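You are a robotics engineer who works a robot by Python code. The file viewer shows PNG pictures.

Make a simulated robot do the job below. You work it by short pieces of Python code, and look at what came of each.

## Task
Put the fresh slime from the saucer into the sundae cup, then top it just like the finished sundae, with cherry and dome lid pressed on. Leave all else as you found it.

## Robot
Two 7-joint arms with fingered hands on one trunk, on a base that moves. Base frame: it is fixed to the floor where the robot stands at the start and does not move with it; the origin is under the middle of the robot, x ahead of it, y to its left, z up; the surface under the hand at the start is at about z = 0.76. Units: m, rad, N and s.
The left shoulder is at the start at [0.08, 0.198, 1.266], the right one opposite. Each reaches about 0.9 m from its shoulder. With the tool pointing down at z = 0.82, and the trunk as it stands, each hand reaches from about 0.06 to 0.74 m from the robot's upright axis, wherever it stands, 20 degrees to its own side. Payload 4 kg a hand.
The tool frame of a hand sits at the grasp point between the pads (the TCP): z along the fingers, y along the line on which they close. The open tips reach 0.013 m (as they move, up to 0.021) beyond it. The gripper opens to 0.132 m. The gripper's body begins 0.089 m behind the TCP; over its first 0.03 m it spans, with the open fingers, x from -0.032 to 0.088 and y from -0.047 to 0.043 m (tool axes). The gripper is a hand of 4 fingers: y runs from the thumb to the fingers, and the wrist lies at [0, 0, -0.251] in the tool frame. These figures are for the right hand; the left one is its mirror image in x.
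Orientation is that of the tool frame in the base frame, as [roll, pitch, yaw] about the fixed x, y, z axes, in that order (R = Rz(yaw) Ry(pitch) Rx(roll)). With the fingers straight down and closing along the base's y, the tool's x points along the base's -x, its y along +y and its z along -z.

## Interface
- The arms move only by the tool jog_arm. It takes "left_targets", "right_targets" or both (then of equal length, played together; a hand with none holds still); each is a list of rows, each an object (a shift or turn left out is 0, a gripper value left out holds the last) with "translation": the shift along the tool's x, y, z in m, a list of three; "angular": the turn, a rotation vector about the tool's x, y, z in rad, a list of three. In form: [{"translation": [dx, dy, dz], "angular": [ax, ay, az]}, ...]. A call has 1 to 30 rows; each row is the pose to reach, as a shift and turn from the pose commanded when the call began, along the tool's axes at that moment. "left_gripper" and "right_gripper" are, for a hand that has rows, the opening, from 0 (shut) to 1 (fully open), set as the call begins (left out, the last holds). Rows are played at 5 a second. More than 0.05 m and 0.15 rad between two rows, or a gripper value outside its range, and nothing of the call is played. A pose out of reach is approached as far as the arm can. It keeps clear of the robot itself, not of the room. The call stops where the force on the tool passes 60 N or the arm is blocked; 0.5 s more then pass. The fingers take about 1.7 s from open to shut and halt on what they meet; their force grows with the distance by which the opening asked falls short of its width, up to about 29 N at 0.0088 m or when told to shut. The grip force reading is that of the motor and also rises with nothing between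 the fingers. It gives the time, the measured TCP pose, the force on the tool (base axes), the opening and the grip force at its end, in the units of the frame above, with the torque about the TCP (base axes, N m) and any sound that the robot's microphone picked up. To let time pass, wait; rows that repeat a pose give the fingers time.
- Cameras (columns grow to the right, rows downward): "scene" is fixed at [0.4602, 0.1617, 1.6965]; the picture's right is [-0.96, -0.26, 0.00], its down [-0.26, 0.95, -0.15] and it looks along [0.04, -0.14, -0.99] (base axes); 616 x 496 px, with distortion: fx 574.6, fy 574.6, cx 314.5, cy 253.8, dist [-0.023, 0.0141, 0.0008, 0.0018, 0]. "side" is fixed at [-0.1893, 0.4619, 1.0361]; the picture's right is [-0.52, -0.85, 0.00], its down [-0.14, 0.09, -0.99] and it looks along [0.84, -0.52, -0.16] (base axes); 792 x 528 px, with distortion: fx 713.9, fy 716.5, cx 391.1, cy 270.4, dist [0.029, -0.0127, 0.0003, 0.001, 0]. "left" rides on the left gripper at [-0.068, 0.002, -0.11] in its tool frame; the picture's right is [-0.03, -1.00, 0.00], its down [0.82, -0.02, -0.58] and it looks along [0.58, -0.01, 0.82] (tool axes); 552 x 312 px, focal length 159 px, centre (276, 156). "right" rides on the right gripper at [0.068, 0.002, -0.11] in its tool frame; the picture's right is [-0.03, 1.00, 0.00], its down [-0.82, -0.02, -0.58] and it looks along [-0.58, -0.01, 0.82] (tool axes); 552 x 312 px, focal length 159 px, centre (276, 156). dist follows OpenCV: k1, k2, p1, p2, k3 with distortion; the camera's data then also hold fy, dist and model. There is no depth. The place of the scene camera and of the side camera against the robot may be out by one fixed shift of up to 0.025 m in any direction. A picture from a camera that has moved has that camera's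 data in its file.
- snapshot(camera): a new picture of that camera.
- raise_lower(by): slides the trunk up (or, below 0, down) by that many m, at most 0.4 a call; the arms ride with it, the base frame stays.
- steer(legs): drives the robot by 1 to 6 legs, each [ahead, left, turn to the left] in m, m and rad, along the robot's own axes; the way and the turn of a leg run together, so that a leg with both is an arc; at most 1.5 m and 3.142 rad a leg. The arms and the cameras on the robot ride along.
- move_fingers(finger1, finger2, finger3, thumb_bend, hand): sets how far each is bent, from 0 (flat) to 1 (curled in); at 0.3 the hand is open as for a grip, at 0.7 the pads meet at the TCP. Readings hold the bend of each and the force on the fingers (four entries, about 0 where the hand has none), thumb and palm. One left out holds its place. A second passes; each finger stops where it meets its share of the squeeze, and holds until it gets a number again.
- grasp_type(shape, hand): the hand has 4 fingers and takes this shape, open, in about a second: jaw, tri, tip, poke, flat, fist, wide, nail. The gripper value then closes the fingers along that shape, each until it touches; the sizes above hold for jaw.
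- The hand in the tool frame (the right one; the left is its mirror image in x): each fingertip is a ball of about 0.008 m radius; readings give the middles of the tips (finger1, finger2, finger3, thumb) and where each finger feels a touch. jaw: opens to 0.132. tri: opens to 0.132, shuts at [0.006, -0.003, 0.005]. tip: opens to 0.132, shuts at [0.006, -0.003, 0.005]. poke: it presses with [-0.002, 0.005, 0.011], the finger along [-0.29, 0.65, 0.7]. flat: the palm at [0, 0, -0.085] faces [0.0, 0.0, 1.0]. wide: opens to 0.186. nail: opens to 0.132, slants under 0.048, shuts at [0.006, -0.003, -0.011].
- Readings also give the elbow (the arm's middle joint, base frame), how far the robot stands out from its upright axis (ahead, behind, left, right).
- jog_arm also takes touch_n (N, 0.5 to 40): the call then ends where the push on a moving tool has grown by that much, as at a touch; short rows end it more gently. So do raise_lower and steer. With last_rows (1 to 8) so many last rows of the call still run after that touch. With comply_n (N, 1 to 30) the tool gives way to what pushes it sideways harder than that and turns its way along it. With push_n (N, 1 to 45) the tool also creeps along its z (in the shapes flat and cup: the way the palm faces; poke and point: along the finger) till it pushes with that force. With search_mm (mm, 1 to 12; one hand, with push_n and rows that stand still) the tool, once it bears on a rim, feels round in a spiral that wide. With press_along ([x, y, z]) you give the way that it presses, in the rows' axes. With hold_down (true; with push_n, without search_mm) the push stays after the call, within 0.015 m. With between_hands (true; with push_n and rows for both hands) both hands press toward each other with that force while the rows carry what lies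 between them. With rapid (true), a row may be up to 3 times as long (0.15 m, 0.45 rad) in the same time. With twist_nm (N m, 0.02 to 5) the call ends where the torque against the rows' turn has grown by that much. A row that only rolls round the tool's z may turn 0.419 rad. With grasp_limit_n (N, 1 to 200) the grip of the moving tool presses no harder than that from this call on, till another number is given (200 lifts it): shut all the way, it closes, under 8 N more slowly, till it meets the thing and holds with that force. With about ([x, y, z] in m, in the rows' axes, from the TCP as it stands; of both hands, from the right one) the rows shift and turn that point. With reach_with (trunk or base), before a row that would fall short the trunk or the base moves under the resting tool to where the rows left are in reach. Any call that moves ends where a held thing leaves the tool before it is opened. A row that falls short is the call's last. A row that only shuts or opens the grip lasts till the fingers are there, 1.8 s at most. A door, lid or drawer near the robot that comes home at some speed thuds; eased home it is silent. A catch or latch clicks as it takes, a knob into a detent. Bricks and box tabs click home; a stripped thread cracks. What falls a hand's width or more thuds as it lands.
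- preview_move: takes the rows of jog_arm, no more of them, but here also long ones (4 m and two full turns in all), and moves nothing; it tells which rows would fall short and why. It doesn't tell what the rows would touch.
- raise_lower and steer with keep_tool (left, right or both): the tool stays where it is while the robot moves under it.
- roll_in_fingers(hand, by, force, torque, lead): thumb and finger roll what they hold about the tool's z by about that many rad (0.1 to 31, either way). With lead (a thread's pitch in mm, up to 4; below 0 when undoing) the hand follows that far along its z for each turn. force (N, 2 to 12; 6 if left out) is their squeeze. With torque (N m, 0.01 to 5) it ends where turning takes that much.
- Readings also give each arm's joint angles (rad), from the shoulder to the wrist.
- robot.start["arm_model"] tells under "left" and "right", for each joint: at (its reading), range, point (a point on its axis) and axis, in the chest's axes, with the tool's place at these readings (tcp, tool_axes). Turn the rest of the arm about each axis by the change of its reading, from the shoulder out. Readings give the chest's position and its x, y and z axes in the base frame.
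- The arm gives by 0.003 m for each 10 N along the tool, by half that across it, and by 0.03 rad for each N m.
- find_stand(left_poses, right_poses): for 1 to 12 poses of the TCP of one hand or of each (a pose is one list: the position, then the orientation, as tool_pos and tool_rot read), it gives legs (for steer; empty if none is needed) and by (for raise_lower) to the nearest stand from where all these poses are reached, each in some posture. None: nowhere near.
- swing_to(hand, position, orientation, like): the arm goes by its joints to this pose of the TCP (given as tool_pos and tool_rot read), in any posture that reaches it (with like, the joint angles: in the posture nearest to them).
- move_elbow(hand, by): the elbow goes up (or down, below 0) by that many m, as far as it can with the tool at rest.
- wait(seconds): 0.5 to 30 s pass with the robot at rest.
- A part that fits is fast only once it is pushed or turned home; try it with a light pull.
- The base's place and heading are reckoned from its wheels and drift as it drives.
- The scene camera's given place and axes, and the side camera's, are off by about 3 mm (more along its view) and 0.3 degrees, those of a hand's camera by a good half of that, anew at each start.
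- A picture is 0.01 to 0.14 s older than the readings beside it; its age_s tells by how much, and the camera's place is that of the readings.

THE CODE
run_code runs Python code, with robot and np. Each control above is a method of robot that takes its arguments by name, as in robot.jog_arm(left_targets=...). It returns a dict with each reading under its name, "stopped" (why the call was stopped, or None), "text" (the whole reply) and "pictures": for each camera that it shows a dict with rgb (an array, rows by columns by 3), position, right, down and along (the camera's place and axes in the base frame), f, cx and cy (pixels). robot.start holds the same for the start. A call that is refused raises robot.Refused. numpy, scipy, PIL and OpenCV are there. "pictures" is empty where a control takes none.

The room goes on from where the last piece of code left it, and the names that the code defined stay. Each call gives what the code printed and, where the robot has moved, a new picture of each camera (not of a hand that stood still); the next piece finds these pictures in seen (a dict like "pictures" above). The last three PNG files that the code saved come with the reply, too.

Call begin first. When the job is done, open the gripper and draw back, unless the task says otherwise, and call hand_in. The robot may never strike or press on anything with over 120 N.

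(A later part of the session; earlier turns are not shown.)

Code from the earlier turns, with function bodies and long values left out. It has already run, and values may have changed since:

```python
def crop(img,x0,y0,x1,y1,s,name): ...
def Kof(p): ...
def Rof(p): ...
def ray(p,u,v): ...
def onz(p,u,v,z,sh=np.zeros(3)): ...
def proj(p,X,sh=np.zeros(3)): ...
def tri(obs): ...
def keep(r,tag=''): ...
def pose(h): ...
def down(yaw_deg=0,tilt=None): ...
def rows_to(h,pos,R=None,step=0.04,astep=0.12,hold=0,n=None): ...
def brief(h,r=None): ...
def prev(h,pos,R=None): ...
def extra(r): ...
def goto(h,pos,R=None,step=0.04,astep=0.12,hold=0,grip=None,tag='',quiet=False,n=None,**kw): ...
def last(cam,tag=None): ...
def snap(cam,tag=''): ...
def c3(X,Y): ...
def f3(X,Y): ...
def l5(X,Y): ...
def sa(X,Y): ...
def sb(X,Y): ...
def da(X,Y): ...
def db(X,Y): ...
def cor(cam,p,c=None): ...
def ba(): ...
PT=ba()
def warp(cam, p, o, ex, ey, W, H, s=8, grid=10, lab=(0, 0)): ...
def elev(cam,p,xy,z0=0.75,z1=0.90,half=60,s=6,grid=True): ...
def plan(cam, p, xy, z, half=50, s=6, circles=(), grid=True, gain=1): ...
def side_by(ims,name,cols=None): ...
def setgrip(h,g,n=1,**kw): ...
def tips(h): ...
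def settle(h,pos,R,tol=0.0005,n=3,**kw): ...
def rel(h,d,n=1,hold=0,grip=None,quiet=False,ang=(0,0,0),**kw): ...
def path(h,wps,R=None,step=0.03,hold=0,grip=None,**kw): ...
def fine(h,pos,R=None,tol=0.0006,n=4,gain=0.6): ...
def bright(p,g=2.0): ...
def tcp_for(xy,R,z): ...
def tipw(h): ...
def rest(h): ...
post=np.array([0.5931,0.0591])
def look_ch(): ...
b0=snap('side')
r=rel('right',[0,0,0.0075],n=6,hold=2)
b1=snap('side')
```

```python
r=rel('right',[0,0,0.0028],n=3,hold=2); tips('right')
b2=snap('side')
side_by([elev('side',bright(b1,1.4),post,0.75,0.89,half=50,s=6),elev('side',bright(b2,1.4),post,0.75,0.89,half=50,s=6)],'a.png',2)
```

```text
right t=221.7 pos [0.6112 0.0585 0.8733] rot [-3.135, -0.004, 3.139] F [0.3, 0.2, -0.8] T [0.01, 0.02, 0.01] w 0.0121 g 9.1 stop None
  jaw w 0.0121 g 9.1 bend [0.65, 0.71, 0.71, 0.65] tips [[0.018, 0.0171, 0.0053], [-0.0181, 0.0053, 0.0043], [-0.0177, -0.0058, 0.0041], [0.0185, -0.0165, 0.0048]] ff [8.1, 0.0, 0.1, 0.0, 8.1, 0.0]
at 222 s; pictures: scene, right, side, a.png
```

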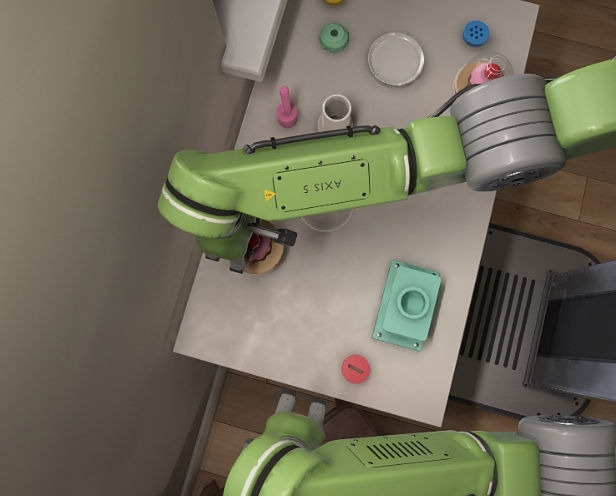

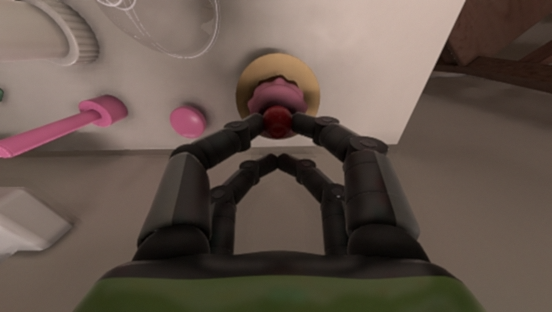

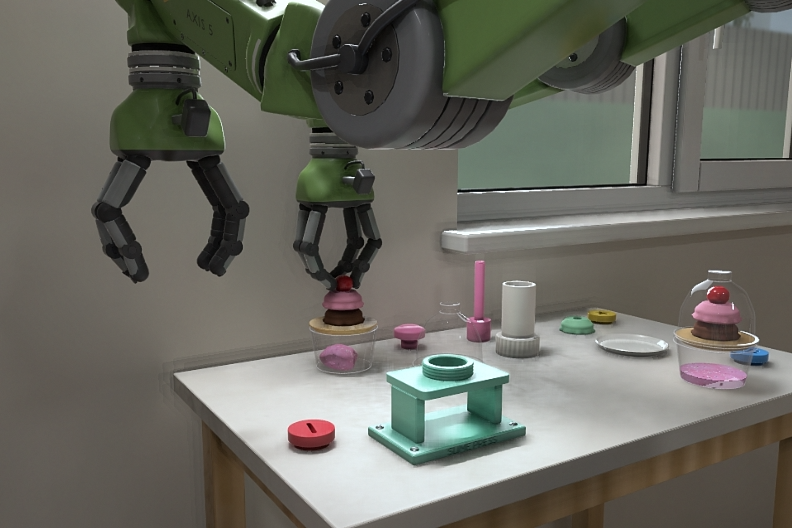

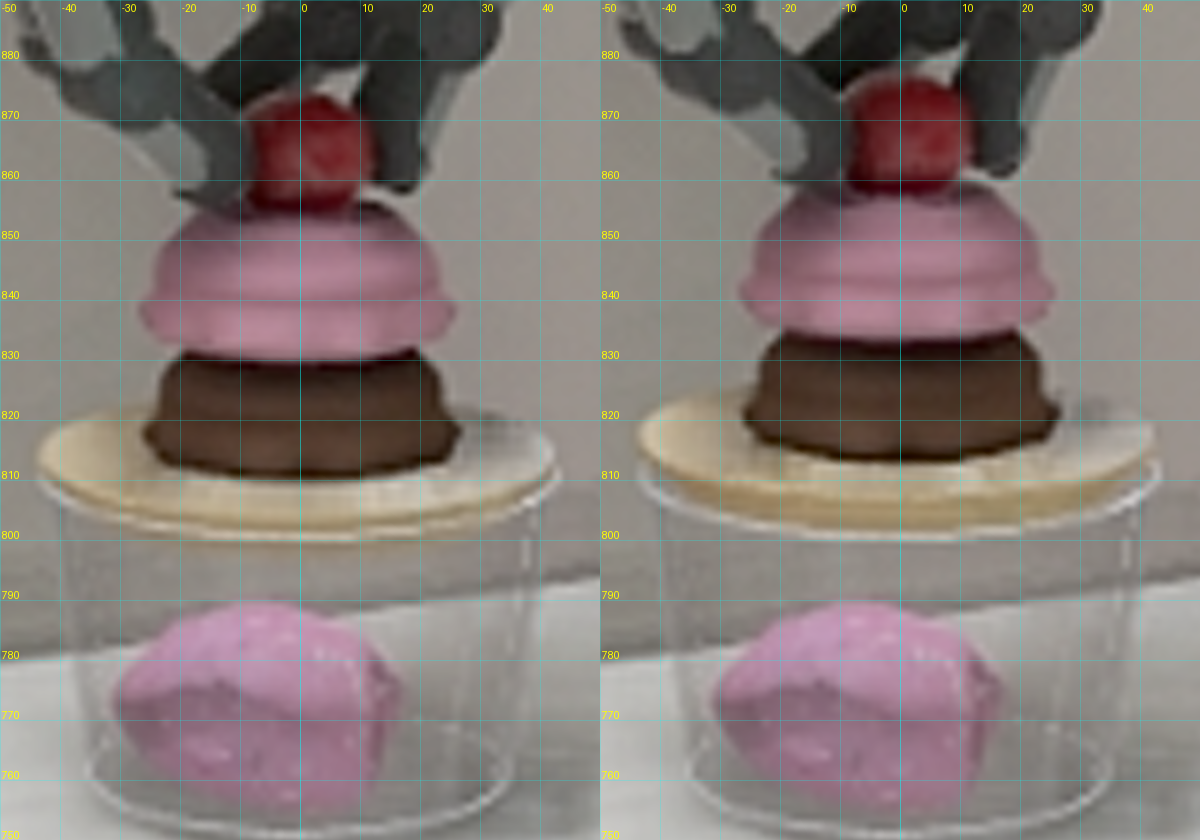

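```python
r=rel('right',[-0.0007,-0.0005,-0.001],hold=1)
r=rel('right',[0,0,-0.004],n=5,touch_n=2.5); tips('right')
setgrip('right',0.30); tips('right')
rel('right',[0,0,0.035],n=4,hold=1); rest('right')
a=snap('right','ch_on');b=snap('side','ch_on')
dm=PT['dometop'][:2]
path('right',[[0.58,0.02,0.91],[dm[0]+0.018,dm[1],0.90]],down(0),grip=0.5,hold=2); rest('right')
a2=snap('right','dome');b2=snap('side','dome');c=snap('scene','dome')
side_by([plan('right',bright(a,1.4),post,0.815,half=50,s=6,circles=(43,)),elev('side',bright(b,1.4),post,0.78,0.88,half=50,s=6),plan('right',a2,dm,0.8453,half=30,s=10,circles=(12.5,),gain=2),plan('right',a2,dm,0.762,half=60,s=5,circles=(45,),gain=2)],'a.png',2)
```

```text
right t=222.3 pos [0.6095 0.0587 0.8731] rot [-3.135, -0.004, 3.139] F [0.3, -0.1, -0.4] T [0.0, 0.0, 0.0] w 0.0121 g 9.0 stop None
right t=223.5 pos [0.6087 0.059  0.8684] rot [-3.135, -0.004, 3.137] F [0.1, -0.4, 0.2] T [-0.01, -0.02, 0.01] w 0.0121 g 9.2 stop None
  jaw w 0.0121 g 9.2 bend [0.65, 0.71, 0.71, 0.65] tips [[0.018, 0.0171, 0.0053], [-0.0181, 0.0053, 0.0043], [-0.0177, -0.0058, 0.0041], [0.0185, -0.0155, 0.0053]] ff [8.2, 0.0, 0.0, 0.1, 8.2, 0.1]
  jaw w 0.0392 g 0.1 bend [0.58, 0.59, 0.59, 0.58] tips [[0.0178, 0.0286, 0.0047], [-0.0174, 0.0272, 0.0051], [-0.018, -0.0274, 0.0051], [0.0183, -0.0279, 0.0052]] ff [0.0, 0.1, 0.1, 0.1, 0.0, 0.0]
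right t=226.0 pos [0.6079 0.0584 0.9037] rot [-3.135, -0.004, 3.137] F [0.3, 0.1, -0.3] T [0.02, -0.03, 0.01] w 0.0392 g 0.0 stop None
right t=226.5 pos [0.6081 0.0583 0.9035] rot [-3.135, -0.004, 3.137] F [-0.6, 0.3, 0.0] T [-0.01, 0.01, -0.01] w 0.0392 g 0.0 stop None
right t=228.2 pos [ 0.5263 -0.0436  0.8997] rot [3.136, 0.006, -3.138] F [-0.2, 0.3, 0.1] T [-0.02, 0.02, -0.01] w 0.0655 g 0.0 stop None
right t=228.7 pos [ 0.5262 -0.0441  0.8999] rot [3.137, 0.005, -3.138] F [-0.2, 0.6, -0.2] T [0.0, 0.01, 0.0] w 0.0655 g 0.1 stop None
at 229 s; pictures: scene, right, side, a.png
```

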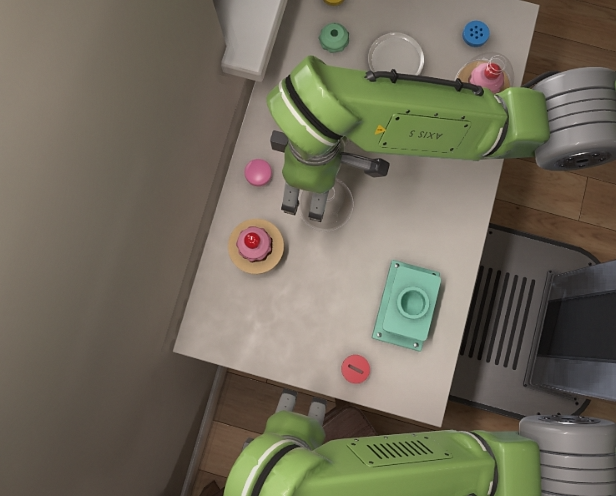

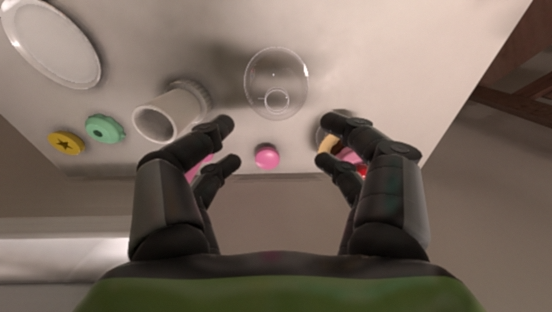

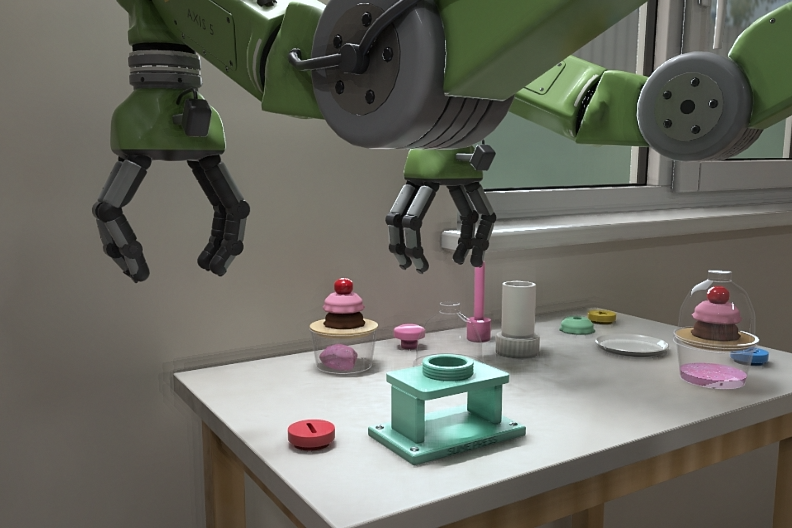

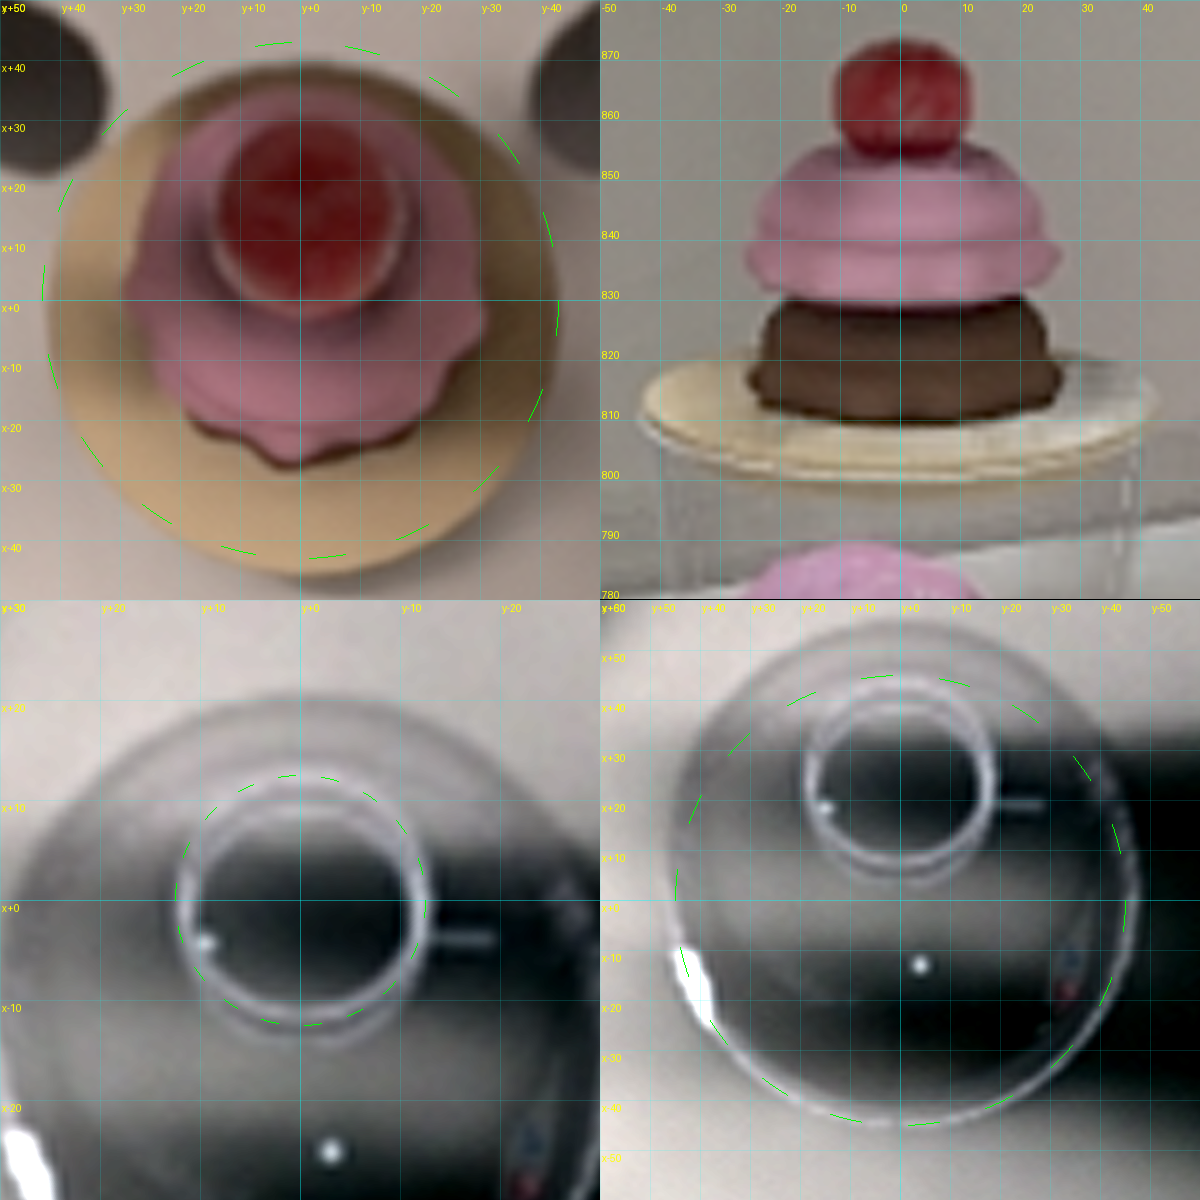

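```python
dm=np.array([0.5076,-0.0447])
goto('right',[dm[0],dm[1],0.875],down(0),grip=0.70,hold=2)
fine('right',[dm[0],dm[1],0.865],down(0))
rel('right',[0,0,0.803-pose('right')[0][2]],n=9,touch_n=3)
fine('right',[dm[0],dm[1],0.802],down(0),n=2); tips('right')
a=snap('right');b=snap('side')
side_by([plan('right',a,dm,0.8453,half=30,s=10,circles=(12.5,),gain=2),plan('right',a,dm,0.762,half=60,s=5,circles=(45,),gain=2),elev('side',b,dm,0.76,0.86,half=60,s=5)],'a.png',2)
```

```text
right t=230.4 pos [ 0.5087 -0.0427  0.8739] rot [3.14, -0.003, -3.136] F [-0.8, -0.4, -0.6] T [-0.02, 0.0, -0.01] w 0.0899 g 0.1 stop None
  > right joints allow a turn about the tool's z of: [2.269, -4.189]
right t=232.5 pos [ 0.509  -0.0443  0.8643] rot [3.14, 0.001, -3.139] F [0.7, 0.3, -0.2] T [0.01, -0.01, -0.02] w 0.0899 g 0.0 stop None
right t=235.4 pos [ 0.5066 -0.045   0.8046] rot [3.14, -0.001, -3.139] F [-0.6, -0.6, 0.0] T [-0.01, 0.03, 0.0] w 0.0899 g 0.0 stop None
right t=236.6 pos [ 0.508  -0.0444  0.8013] rot [3.14, 0.001, -3.139] F [0.0, 0.3, 0.5] T [0.02, 0.05, -0.03] w 0.0899 g 0.0 stop None
  jaw w 0.0899 g 0.0 bend [0.42, 0.42, 0.42, 0.43] tips [[0.0178, 0.0539, 0.0049], [-0.0181, 0.0539, 0.005], [-0.0179, -0.0533, 0.0052], [0.0177, -0.0546, 0.0048]] ff [0.0, 0.0, 0.0, 0.0, 0.0, 0.0]
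at 237 s; pictures: scene, right, side, a.png
```

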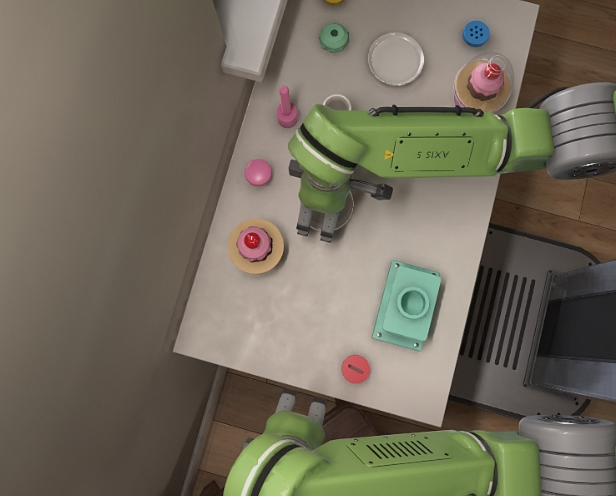

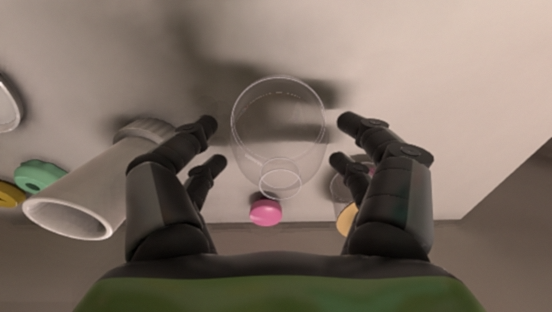

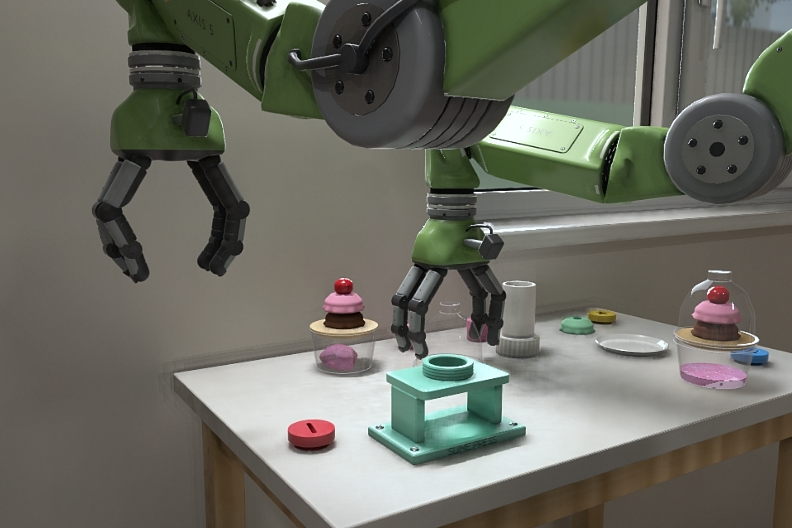

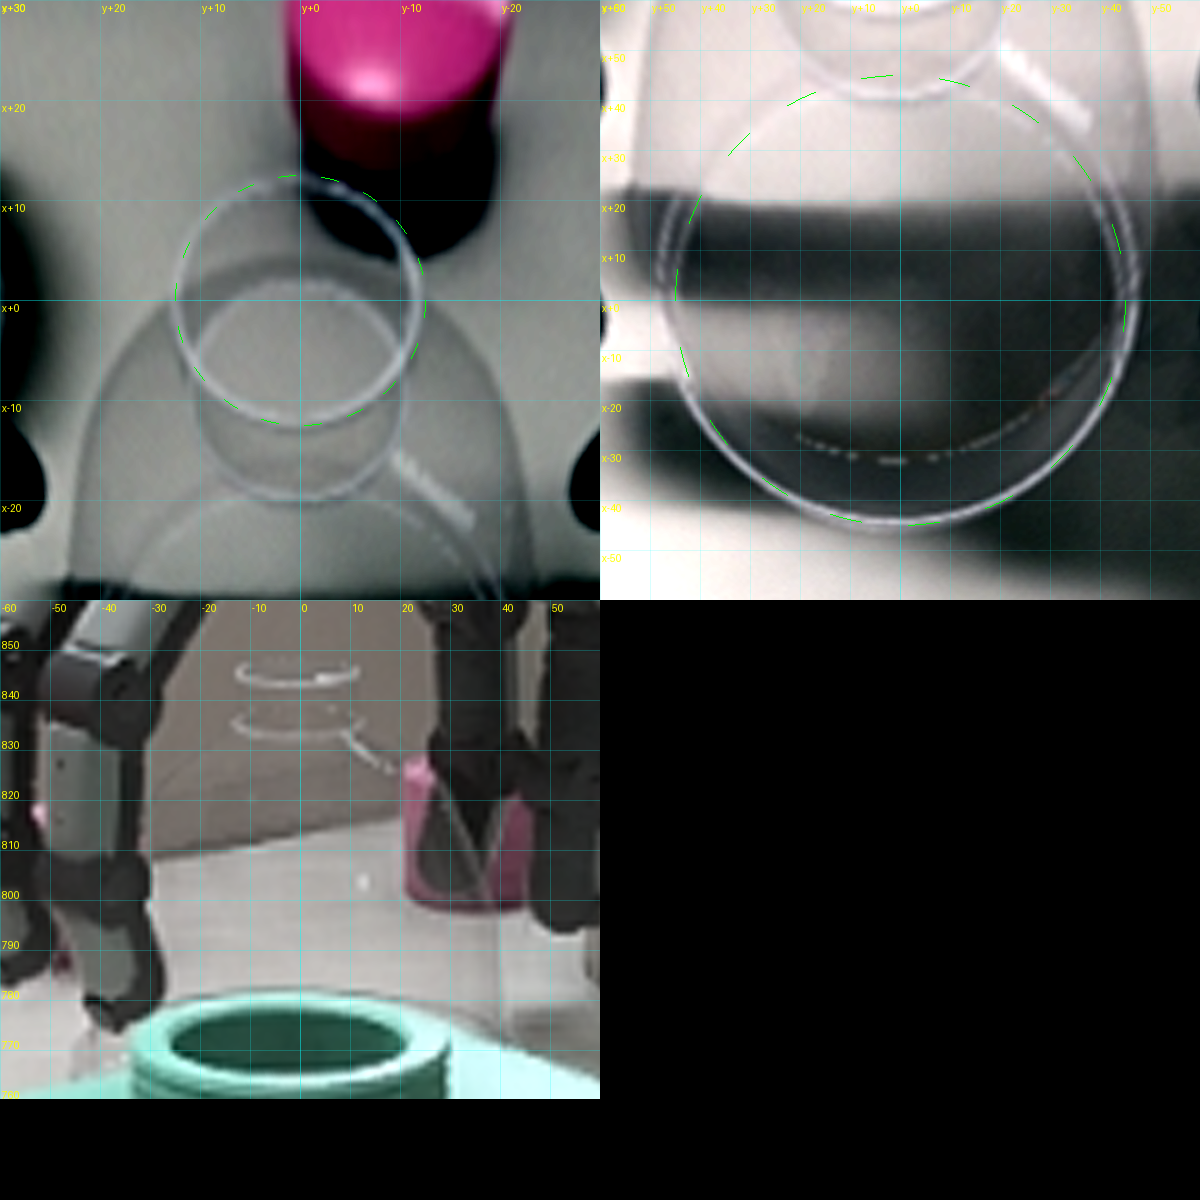

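```python
setgrip('right',0.60,grasp_limit_n=9); tips('right')
rel('right',[0,0,0],grip=0.35,hold=7,grasp_limit_n=9); tips('right')
a0=snap('right'); p0,R=pose('right')
rel('right',[0,0,0.015],n=3,hold=1); tips('right')
rel('right',[0,0,0.055],n=4,hold=1); tips('right'); rest('right')
a=snap('right');b=snap('side'); p,R=pose('right'); dz=p[2]-p0[2]
side_by([plan('right',a,p,0.8453+dz,half=30,s=10,circles=(12.3,),gain=2),plan('right',a,p,0.760+dz,half=60,s=5,circles=(45,),gain=2),elev('side',b,p,0.75+dz,0.86+dz,half=60,s=5),plan('right',a0,p0,0.760,half=60,s=5,circles=(45,),gain=2)],'a.png',2)
```

```text
jaw w 0.0785 g 0.0 bend [0.46, 0.46, 0.46, 0.47] tips [[0.0171, 0.0478, 0.0048], [-0.0179, 0.0471, 0.0053], [-0.0188, -0.0477, 0.0046], [0.0182, -0.0463, 0.0049]] ff [0.0, 0.0, 0.0, 0.0, 0.0, 0.1]
right t=240.3 pos [ 0.5088 -0.0457  0.8022] rot [3.141, 0.0, 3.136] F [0.4, 0.8, 0.4] T [0.02, 0.02, 0.0] w 0.0694 g 9.3 stop None
  jaw w 0.0694 g 9.3 bend [0.49, 0.49, 0.49, 0.48] tips [[0.018, 0.0439, 0.0045], [-0.0174, 0.0434, 0.0053], [-0.0183, -0.0429, 0.0052], [0.0189, -0.0433, 0.0052]] ff [6.9, 7.4, 6.6, 0.0, 7.6, 0.1]
right t=241.3 pos [ 0.5082 -0.0442  0.8168] rot [3.141, 0.002, 3.136] F [-0.2, 0.0, -0.3] T [-0.02, 0.01, -0.02] w 0.0694 g 9.0 stop None
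  jaw w 0.0694 g 9.0 bend [0.49, 0.49, 0.49, 0.48] tips [[0.018, 0.0439, 0.0045], [-0.0174, 0.0434, 0.0053], [-0.0183, -0.0429, 0.0052], [0.0189, -0.0433, 0.0052]] ff [7.0, 7.4, 6.6, 0.0, 7.6, 0.0]
right t=242.7 pos [ 0.5062 -0.0441  0.8715] rot [3.141, 0.0, 3.137] F [-0.6, -0.7, -0.5] T [-0.01, -0.01, 0.02] w 0.0694 g 8.9 stop None
  jaw w 0.0694 g 8.9 bend [0.49, 0.49, 0.49, 0.48] tips [[0.018, 0.0439, 0.0045], [-0.0174, 0.0434, 0.0053], [-0.0183, -0.0429, 0.0052], [0.0189, -0.0433, 0.0052]] ff [7.0, 7.5, 6.6, 0.0, 7.6, 0.0]
right t=243.2 pos [ 0.5062 -0.044   0.8715] rot [3.141, 0.0, 3.136] F [-0.2, 0.3, 0.0] T [0.01, 0.02, 0.0] w 0.0694 g 9.1 stop None
at 243 s; pictures: scene, right, side, a.png
```

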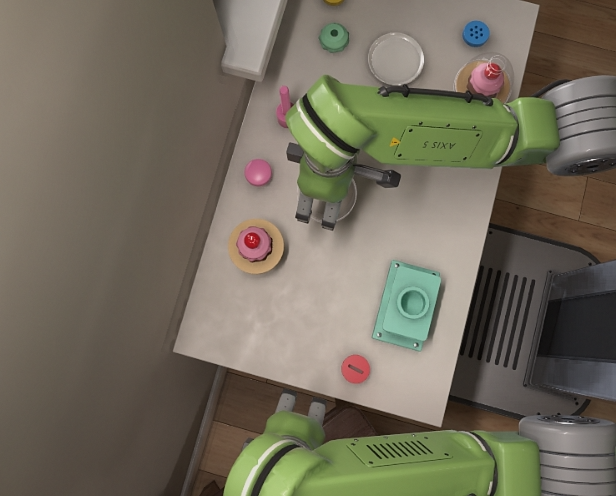

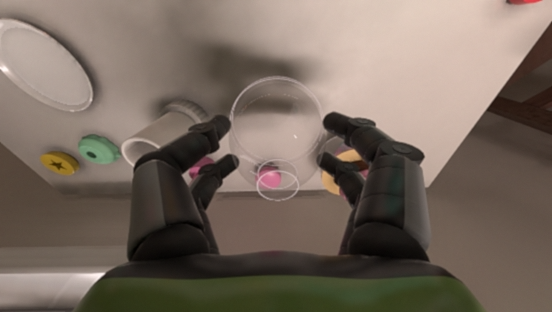

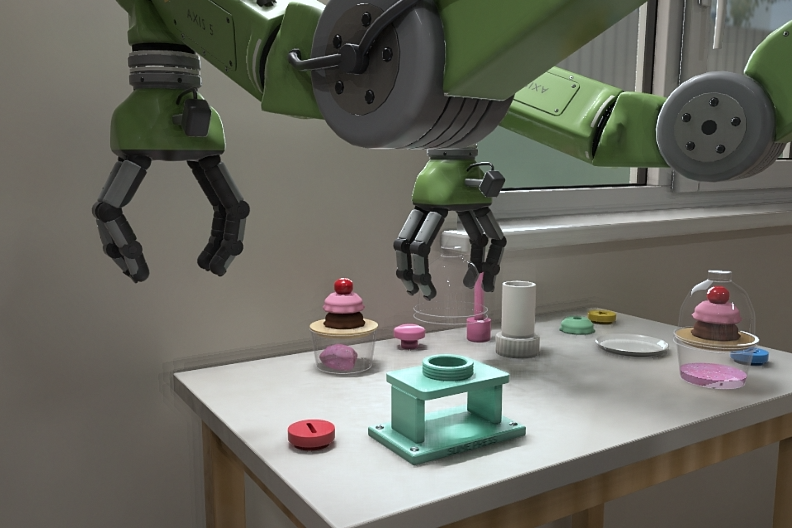

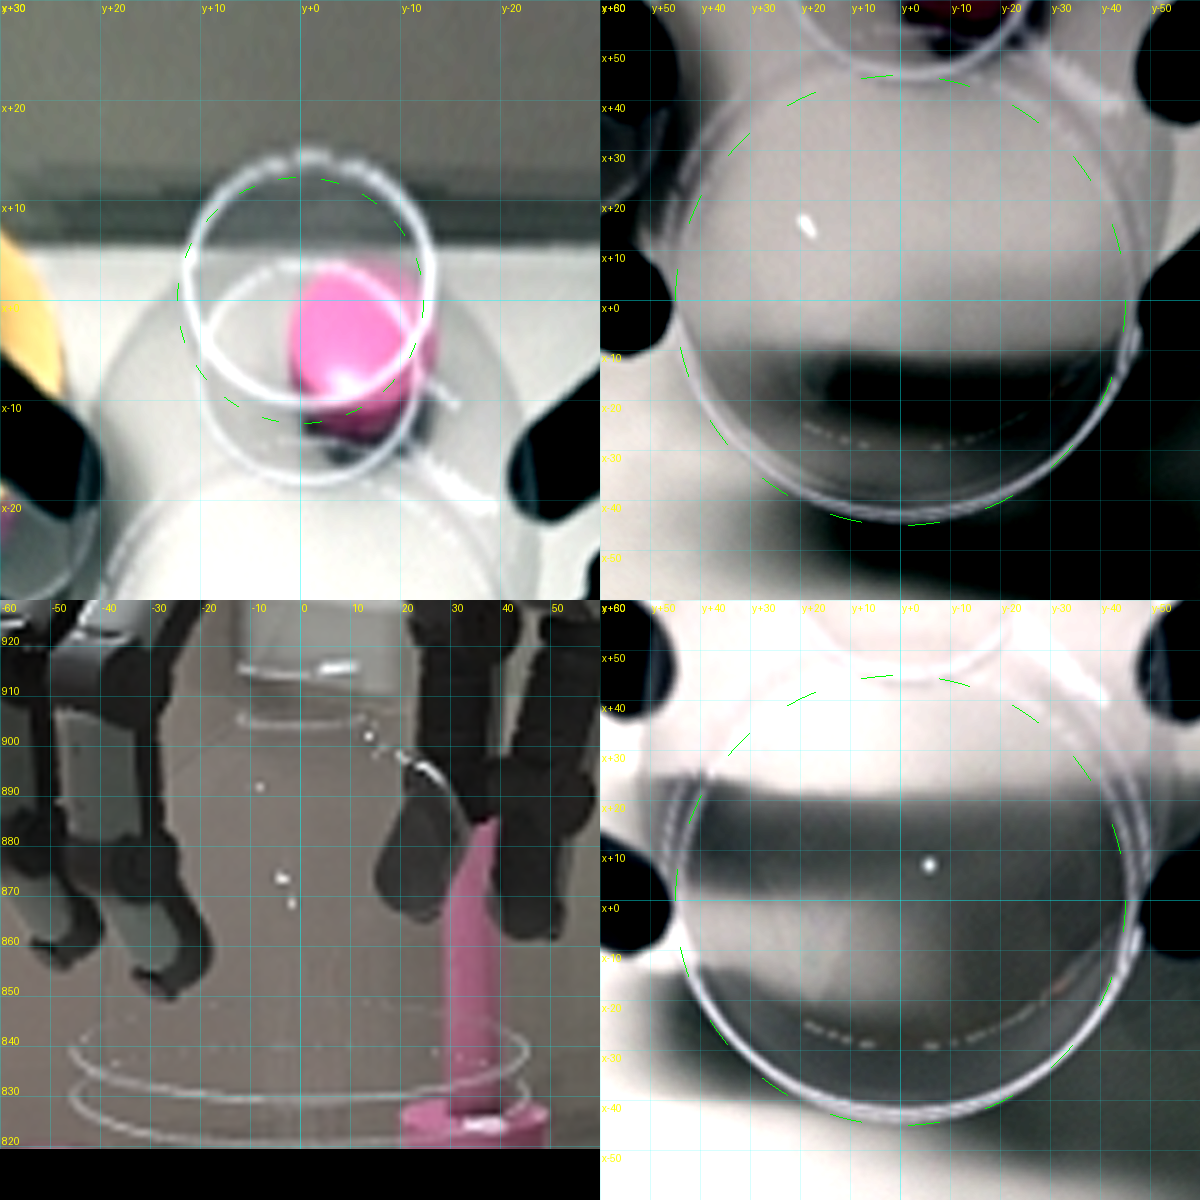

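```python
cup=np.array([0.5915,0.0590]); t=cup-np.array([0.001,-0.0007])
r=path('right',[[0.507,-0.044,0.935],[t[0],t[1],0.935]],down(0),step=0.025,hold=2)
fine('right',[t[0],t[1],0.93],down(0),tol=0.001,n=2)
rel('right',[0,0,0.865-pose('right')[0][2]],n=9,touch_n=2.5)
fine('right',[t[0],t[1],0.864],down(0),n=3); rest('right'); tips('right')
def look_dome():
    a=snap('right');b=snap('side');c=snap('scene'); p,R=pose('right')
    side_by([plan('right',a,cup,p[2]-0.0415,half=55,s=6.5,circles=(45,),gain=1.5),plan('right',a,cup,0.815,half=55,s=6.5,circles=(43,),gain=1.5),elev('side',bright(b,1.3),cup,0.785,0.875,half=55,s=6.5),plan('scene',c,cup,p[2]-0.0415,half=55,s=6.5,circles=(45,))],'a.png',2)
look_dome()
```

```text
right t=245.7 pos [0.5914 0.0605 0.9353] rot [-3.137, -0.001, -3.138] F [0.2, -0.9, -0.4] T [0.0, 0.0, 0.01] w 0.069 g 9.1 stop None
right t=247.9 pos [0.5903 0.0585 0.9301] rot [-3.137, 0.001, -3.138] F [0.2, 0.4, 0.1] T [-0.02, 0.01, -0.02] w 0.0689 g 9.1 stop None
right t=251.0 pos [0.5898 0.0594 0.8647] rot [3.139, 0.001, 3.139] F [-0.6, 0.3, -1.0] T [-0.01, -0.01, 0.01] w 0.0689 g 9.2 stop None
right t=252.7 pos [0.5905 0.0592 0.8639] rot [3.142, -0.003, -3.135] F [0.0, -0.3, -0.5] T [-0.01, 0.01, -0.02] w 0.0689 g 8.5 stop None
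right t=253.2 pos [0.5906 0.0592 0.864 ] rot [3.142, -0.003, -3.135] F [0.1, 0.6, -0.1] T [0.01, 0.0, 0.0] w 0.0689 g 9.1 stop None
  jaw w 0.0689 g 9.1 bend [0.49, 0.49, 0.49, 0.49] tips [[0.018, 0.0439, 0.0045], [-0.0174, 0.0434, 0.0053], [-0.0183, -0.0429, 0.0052], [0.0183, -0.0433, 0.0044]] ff [7.6, 8.0, 7.8, 0.1, 8.2, 0.0]
at 253 s; pictures: scene, right, side, a.png
```

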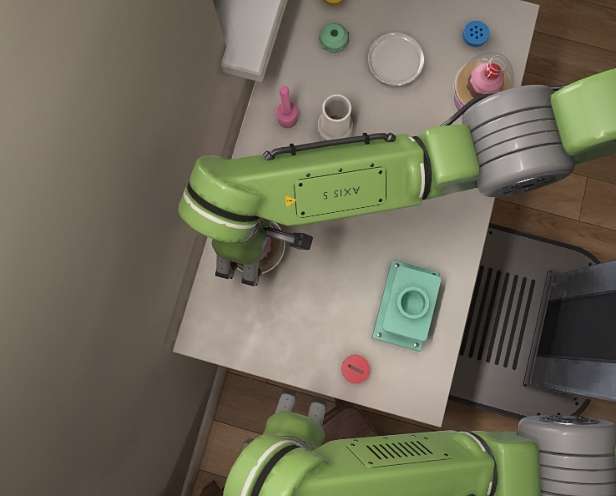

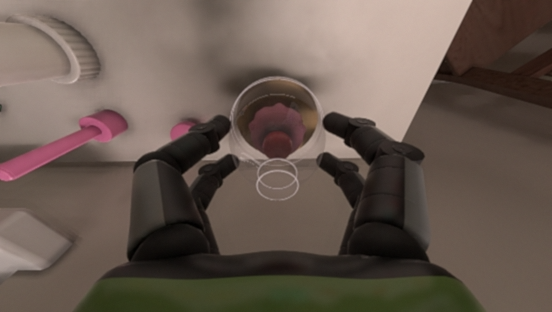

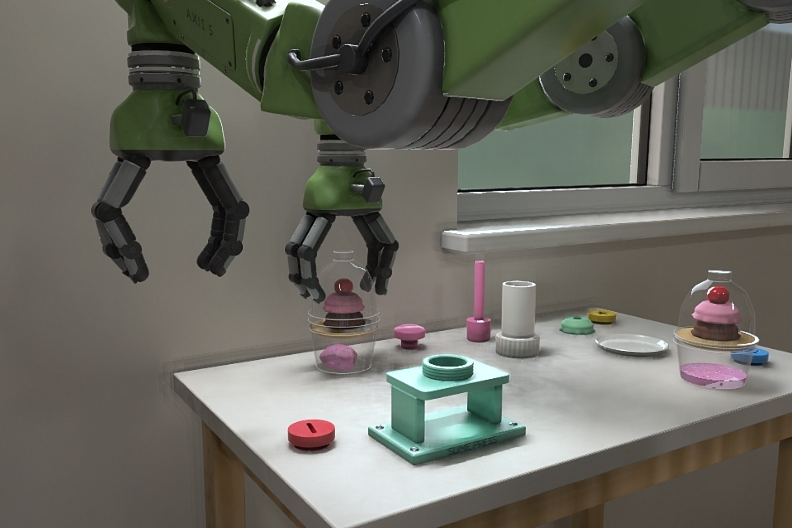

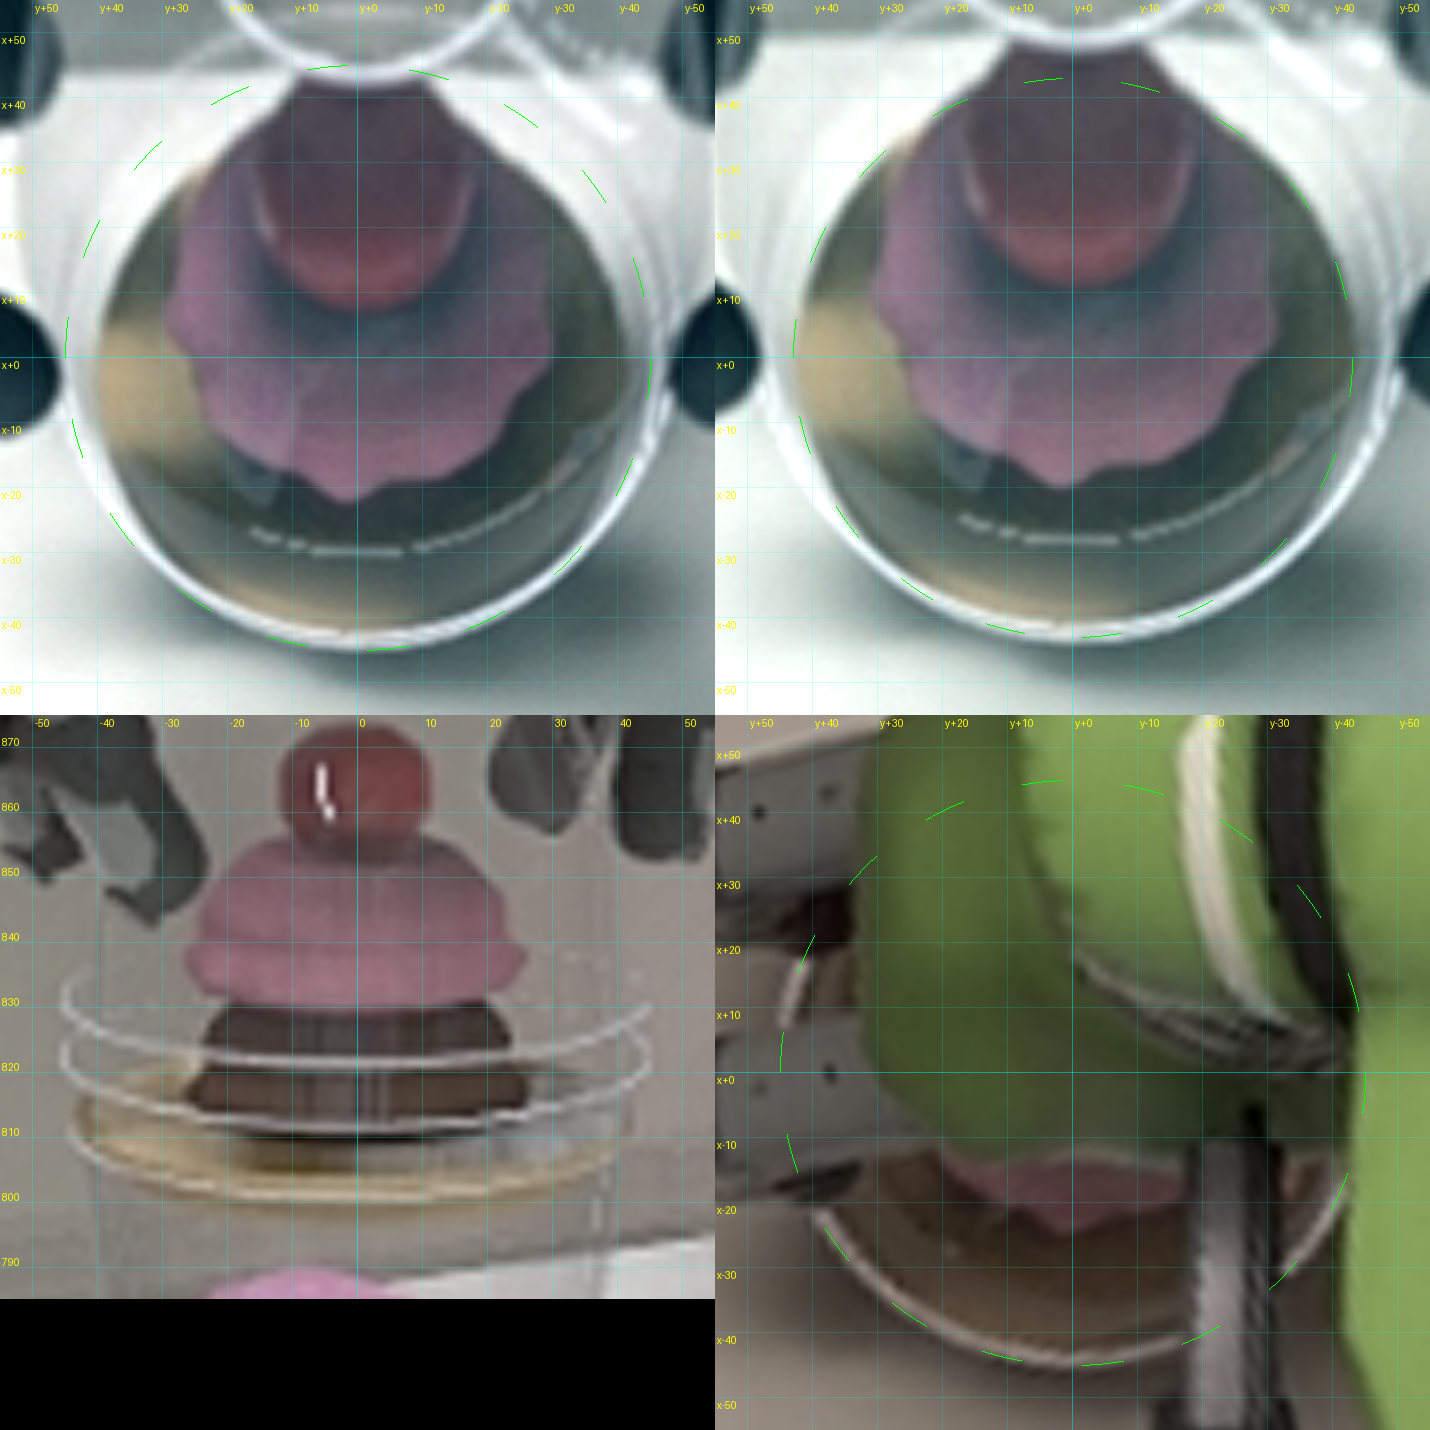

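```python
def heard(r): print([l for l in r['text'].split('\n') if l.startswith('heard')])
rel('right',[-0.0006,0.0003,-0.003],hold=1)
r=rel('right',[0,0,-0.016],n=14,touch_n=3); heard(r); rest('right'); tips('right')
look_dome()
```

```text
right t=253.9 pos [0.5909 0.0604 0.8609] rot [3.142, -0.003, -3.135] F [-0.3, 0.5, 0.1] T [0.0, 0.0, -0.02] w 0.0689 g 8.9 stop None
right t=257.6 pos [0.5904 0.0587 0.8463] rot [3.142, -0.003, -3.135] F [0.8, -0.1, 1.1] T [-0.07, 0.02, 0.03] w 0.0688 g 9.1 stop stopped in row 14 (right hand): the force on the tool changed by as much as was asked; the commanded pose now lies on the row's line, as far along as the tool got
[]
right t=258.1 pos [0.5904 0.0587 0.8463] rot [3.142, -0.003, -3.135] F [-0.3, 0.2, 0.2] T [-0.01, 0.01, 0.01] w 0.0688 g 8.9 stop None
  jaw w 0.0688 g 8.9 bend [0.49, 0.49, 0.49, 0.48] tips [[0.018, 0.0439, 0.0045], [-0.0178, 0.0422, 0.0048], [-0.0183, -0.0429, 0.0052], [0.0183, -0.0433, 0.0044]] ff [7.8, 8.1, 7.7, 0.0, 8.4, 0.1]
at 258 s; pictures: scene, right, side, a.png
```

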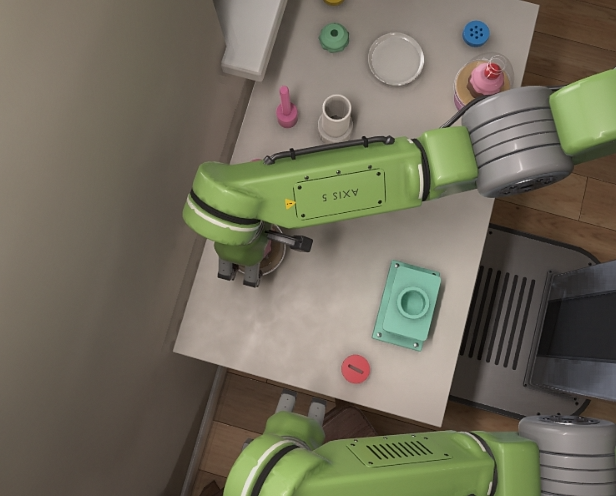

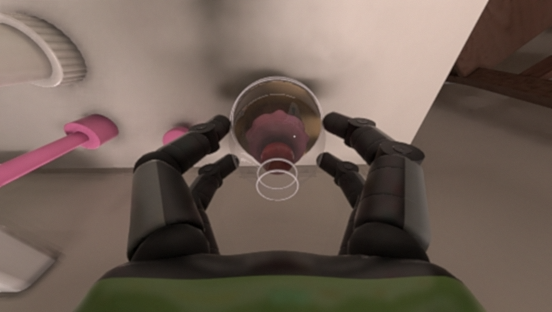

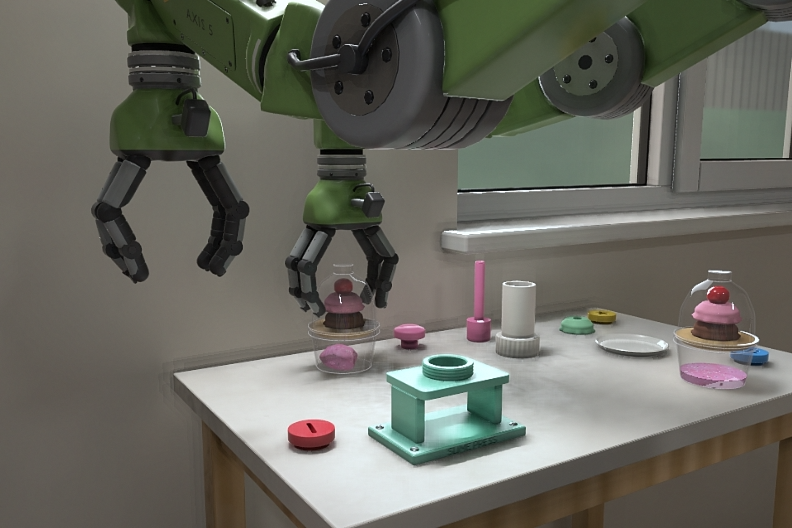

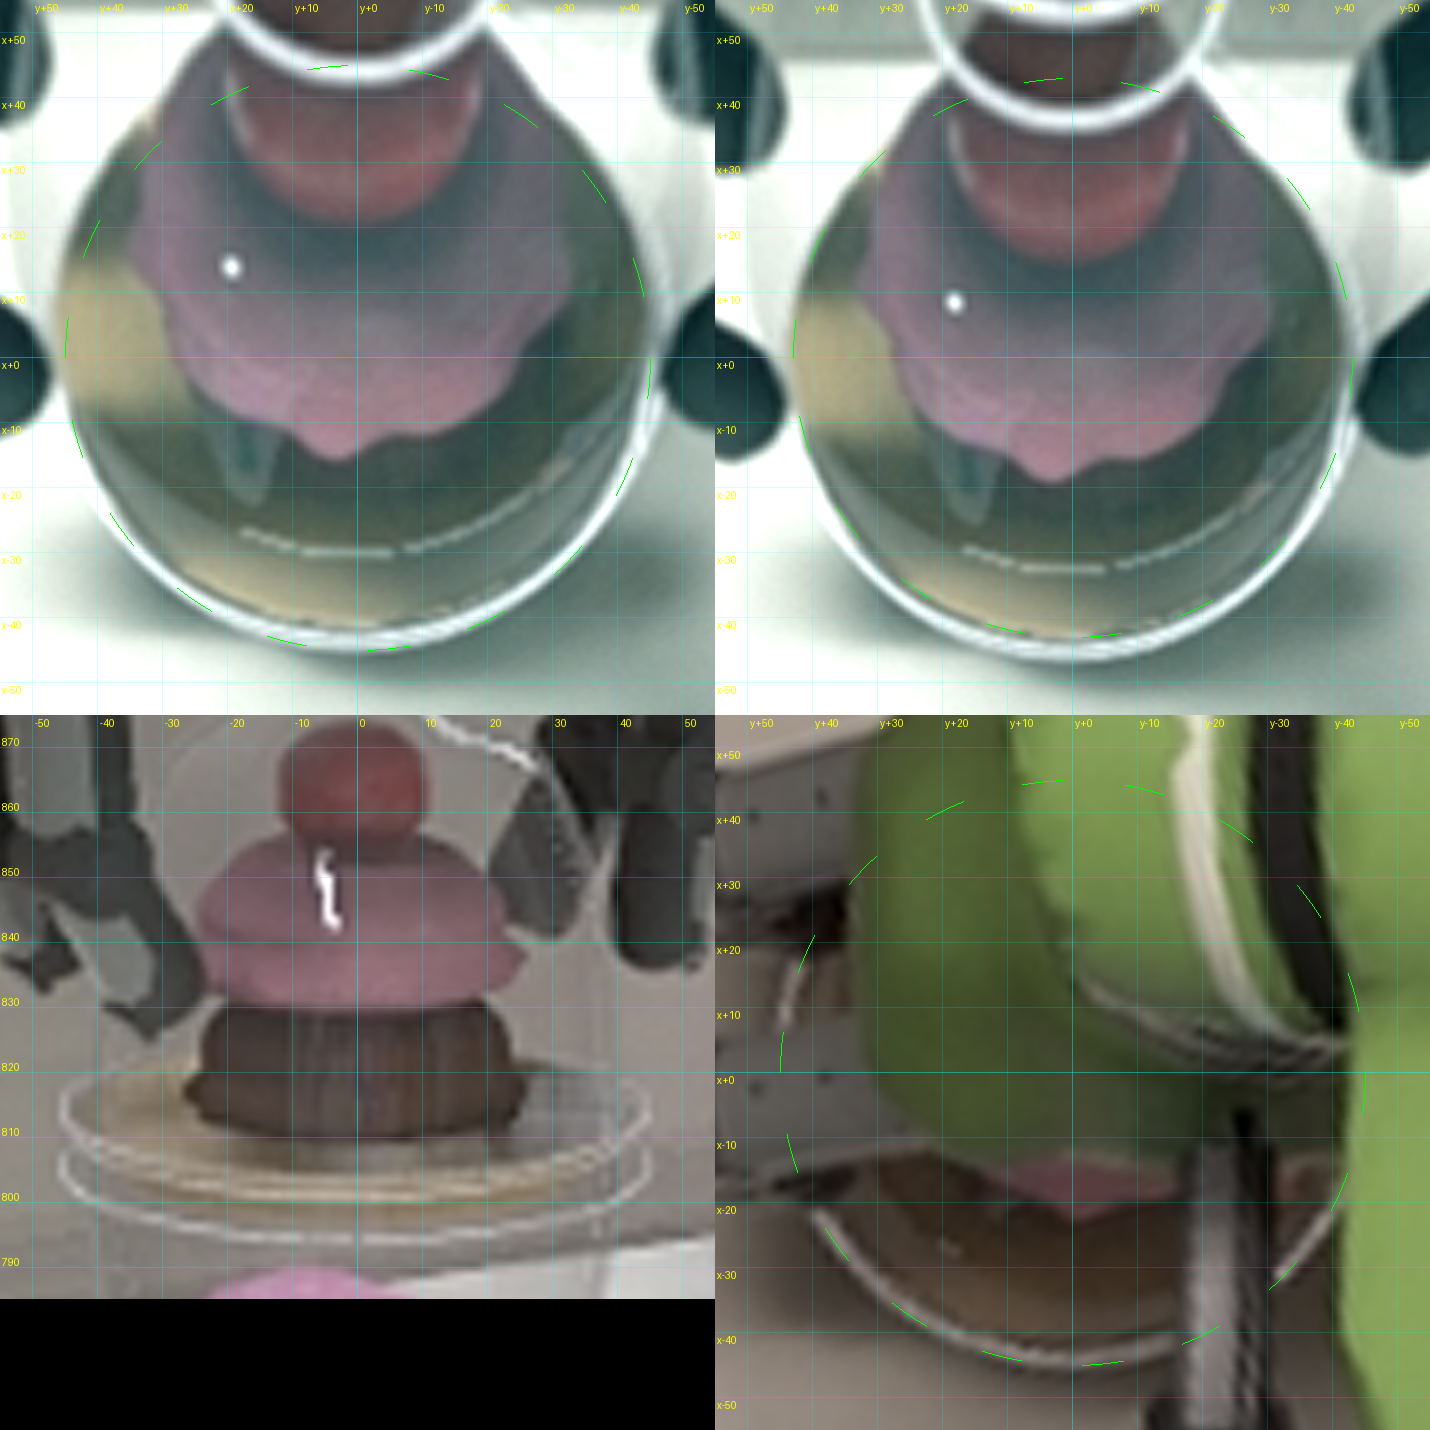

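```python
r=rel('right',[0,0,-0.006],n=12,touch_n=12); heard(r); tips('right')
if 'heard' not in r['text']:
    r=rel('right',[0,0,-0.005],n=10,touch_n=10); heard(r); tips('right')
b=snap('side')
side_by([elev('side',bright(b,1.3),cup,0.75,0.90,half=55,s=6),elev('side',bright(b,1.3),PT['scherry'],0.75,0.90,half=55,s=6)],'a.png',2)
```

```text
right t=260.6 pos [0.5914 0.0593 0.846 ] rot [-3.14, 0.0, -3.137] F [-1.0, -0.4, 10.5] T [-0.12, 0.08, 0.0] w 0.0689 g 9.1 stop None
[]
  jaw w 0.0689 g 9.1 bend [0.49, 0.49, 0.49, 0.48] tips [[0.018, 0.0439, 0.0045], [-0.0178, 0.0422, 0.0048], [-0.0183, -0.0429, 0.0052], [0.0183, -0.0433, 0.0044]] ff [8.7, 8.6, 8.5, 0.0, 10.3, 0.0]
right t=262.8 pos [0.591  0.0607 0.8457] rot [-3.14, 0.002, -3.137] F [-3.4, -0.6, 19.3] T [-0.12, 0.11, -0.04] w 0.0691 g 8.6 stop None
['heard: snap']
  jaw w 0.0691 g 8.6 bend [0.49, 0.49, 0.49, 0.48] tips [[0.0175, 0.0432, 0.0038], [-0.0185, 0.0413, 0.0038], [-0.0183, -0.0429, 0.0052], [0.0184, -0.0441, 0.0052]] ff [9.2, 8.9, 8.9, 0.0, 11.2, 0.0]
at 263 s; pictures: scene, side, a.png
```

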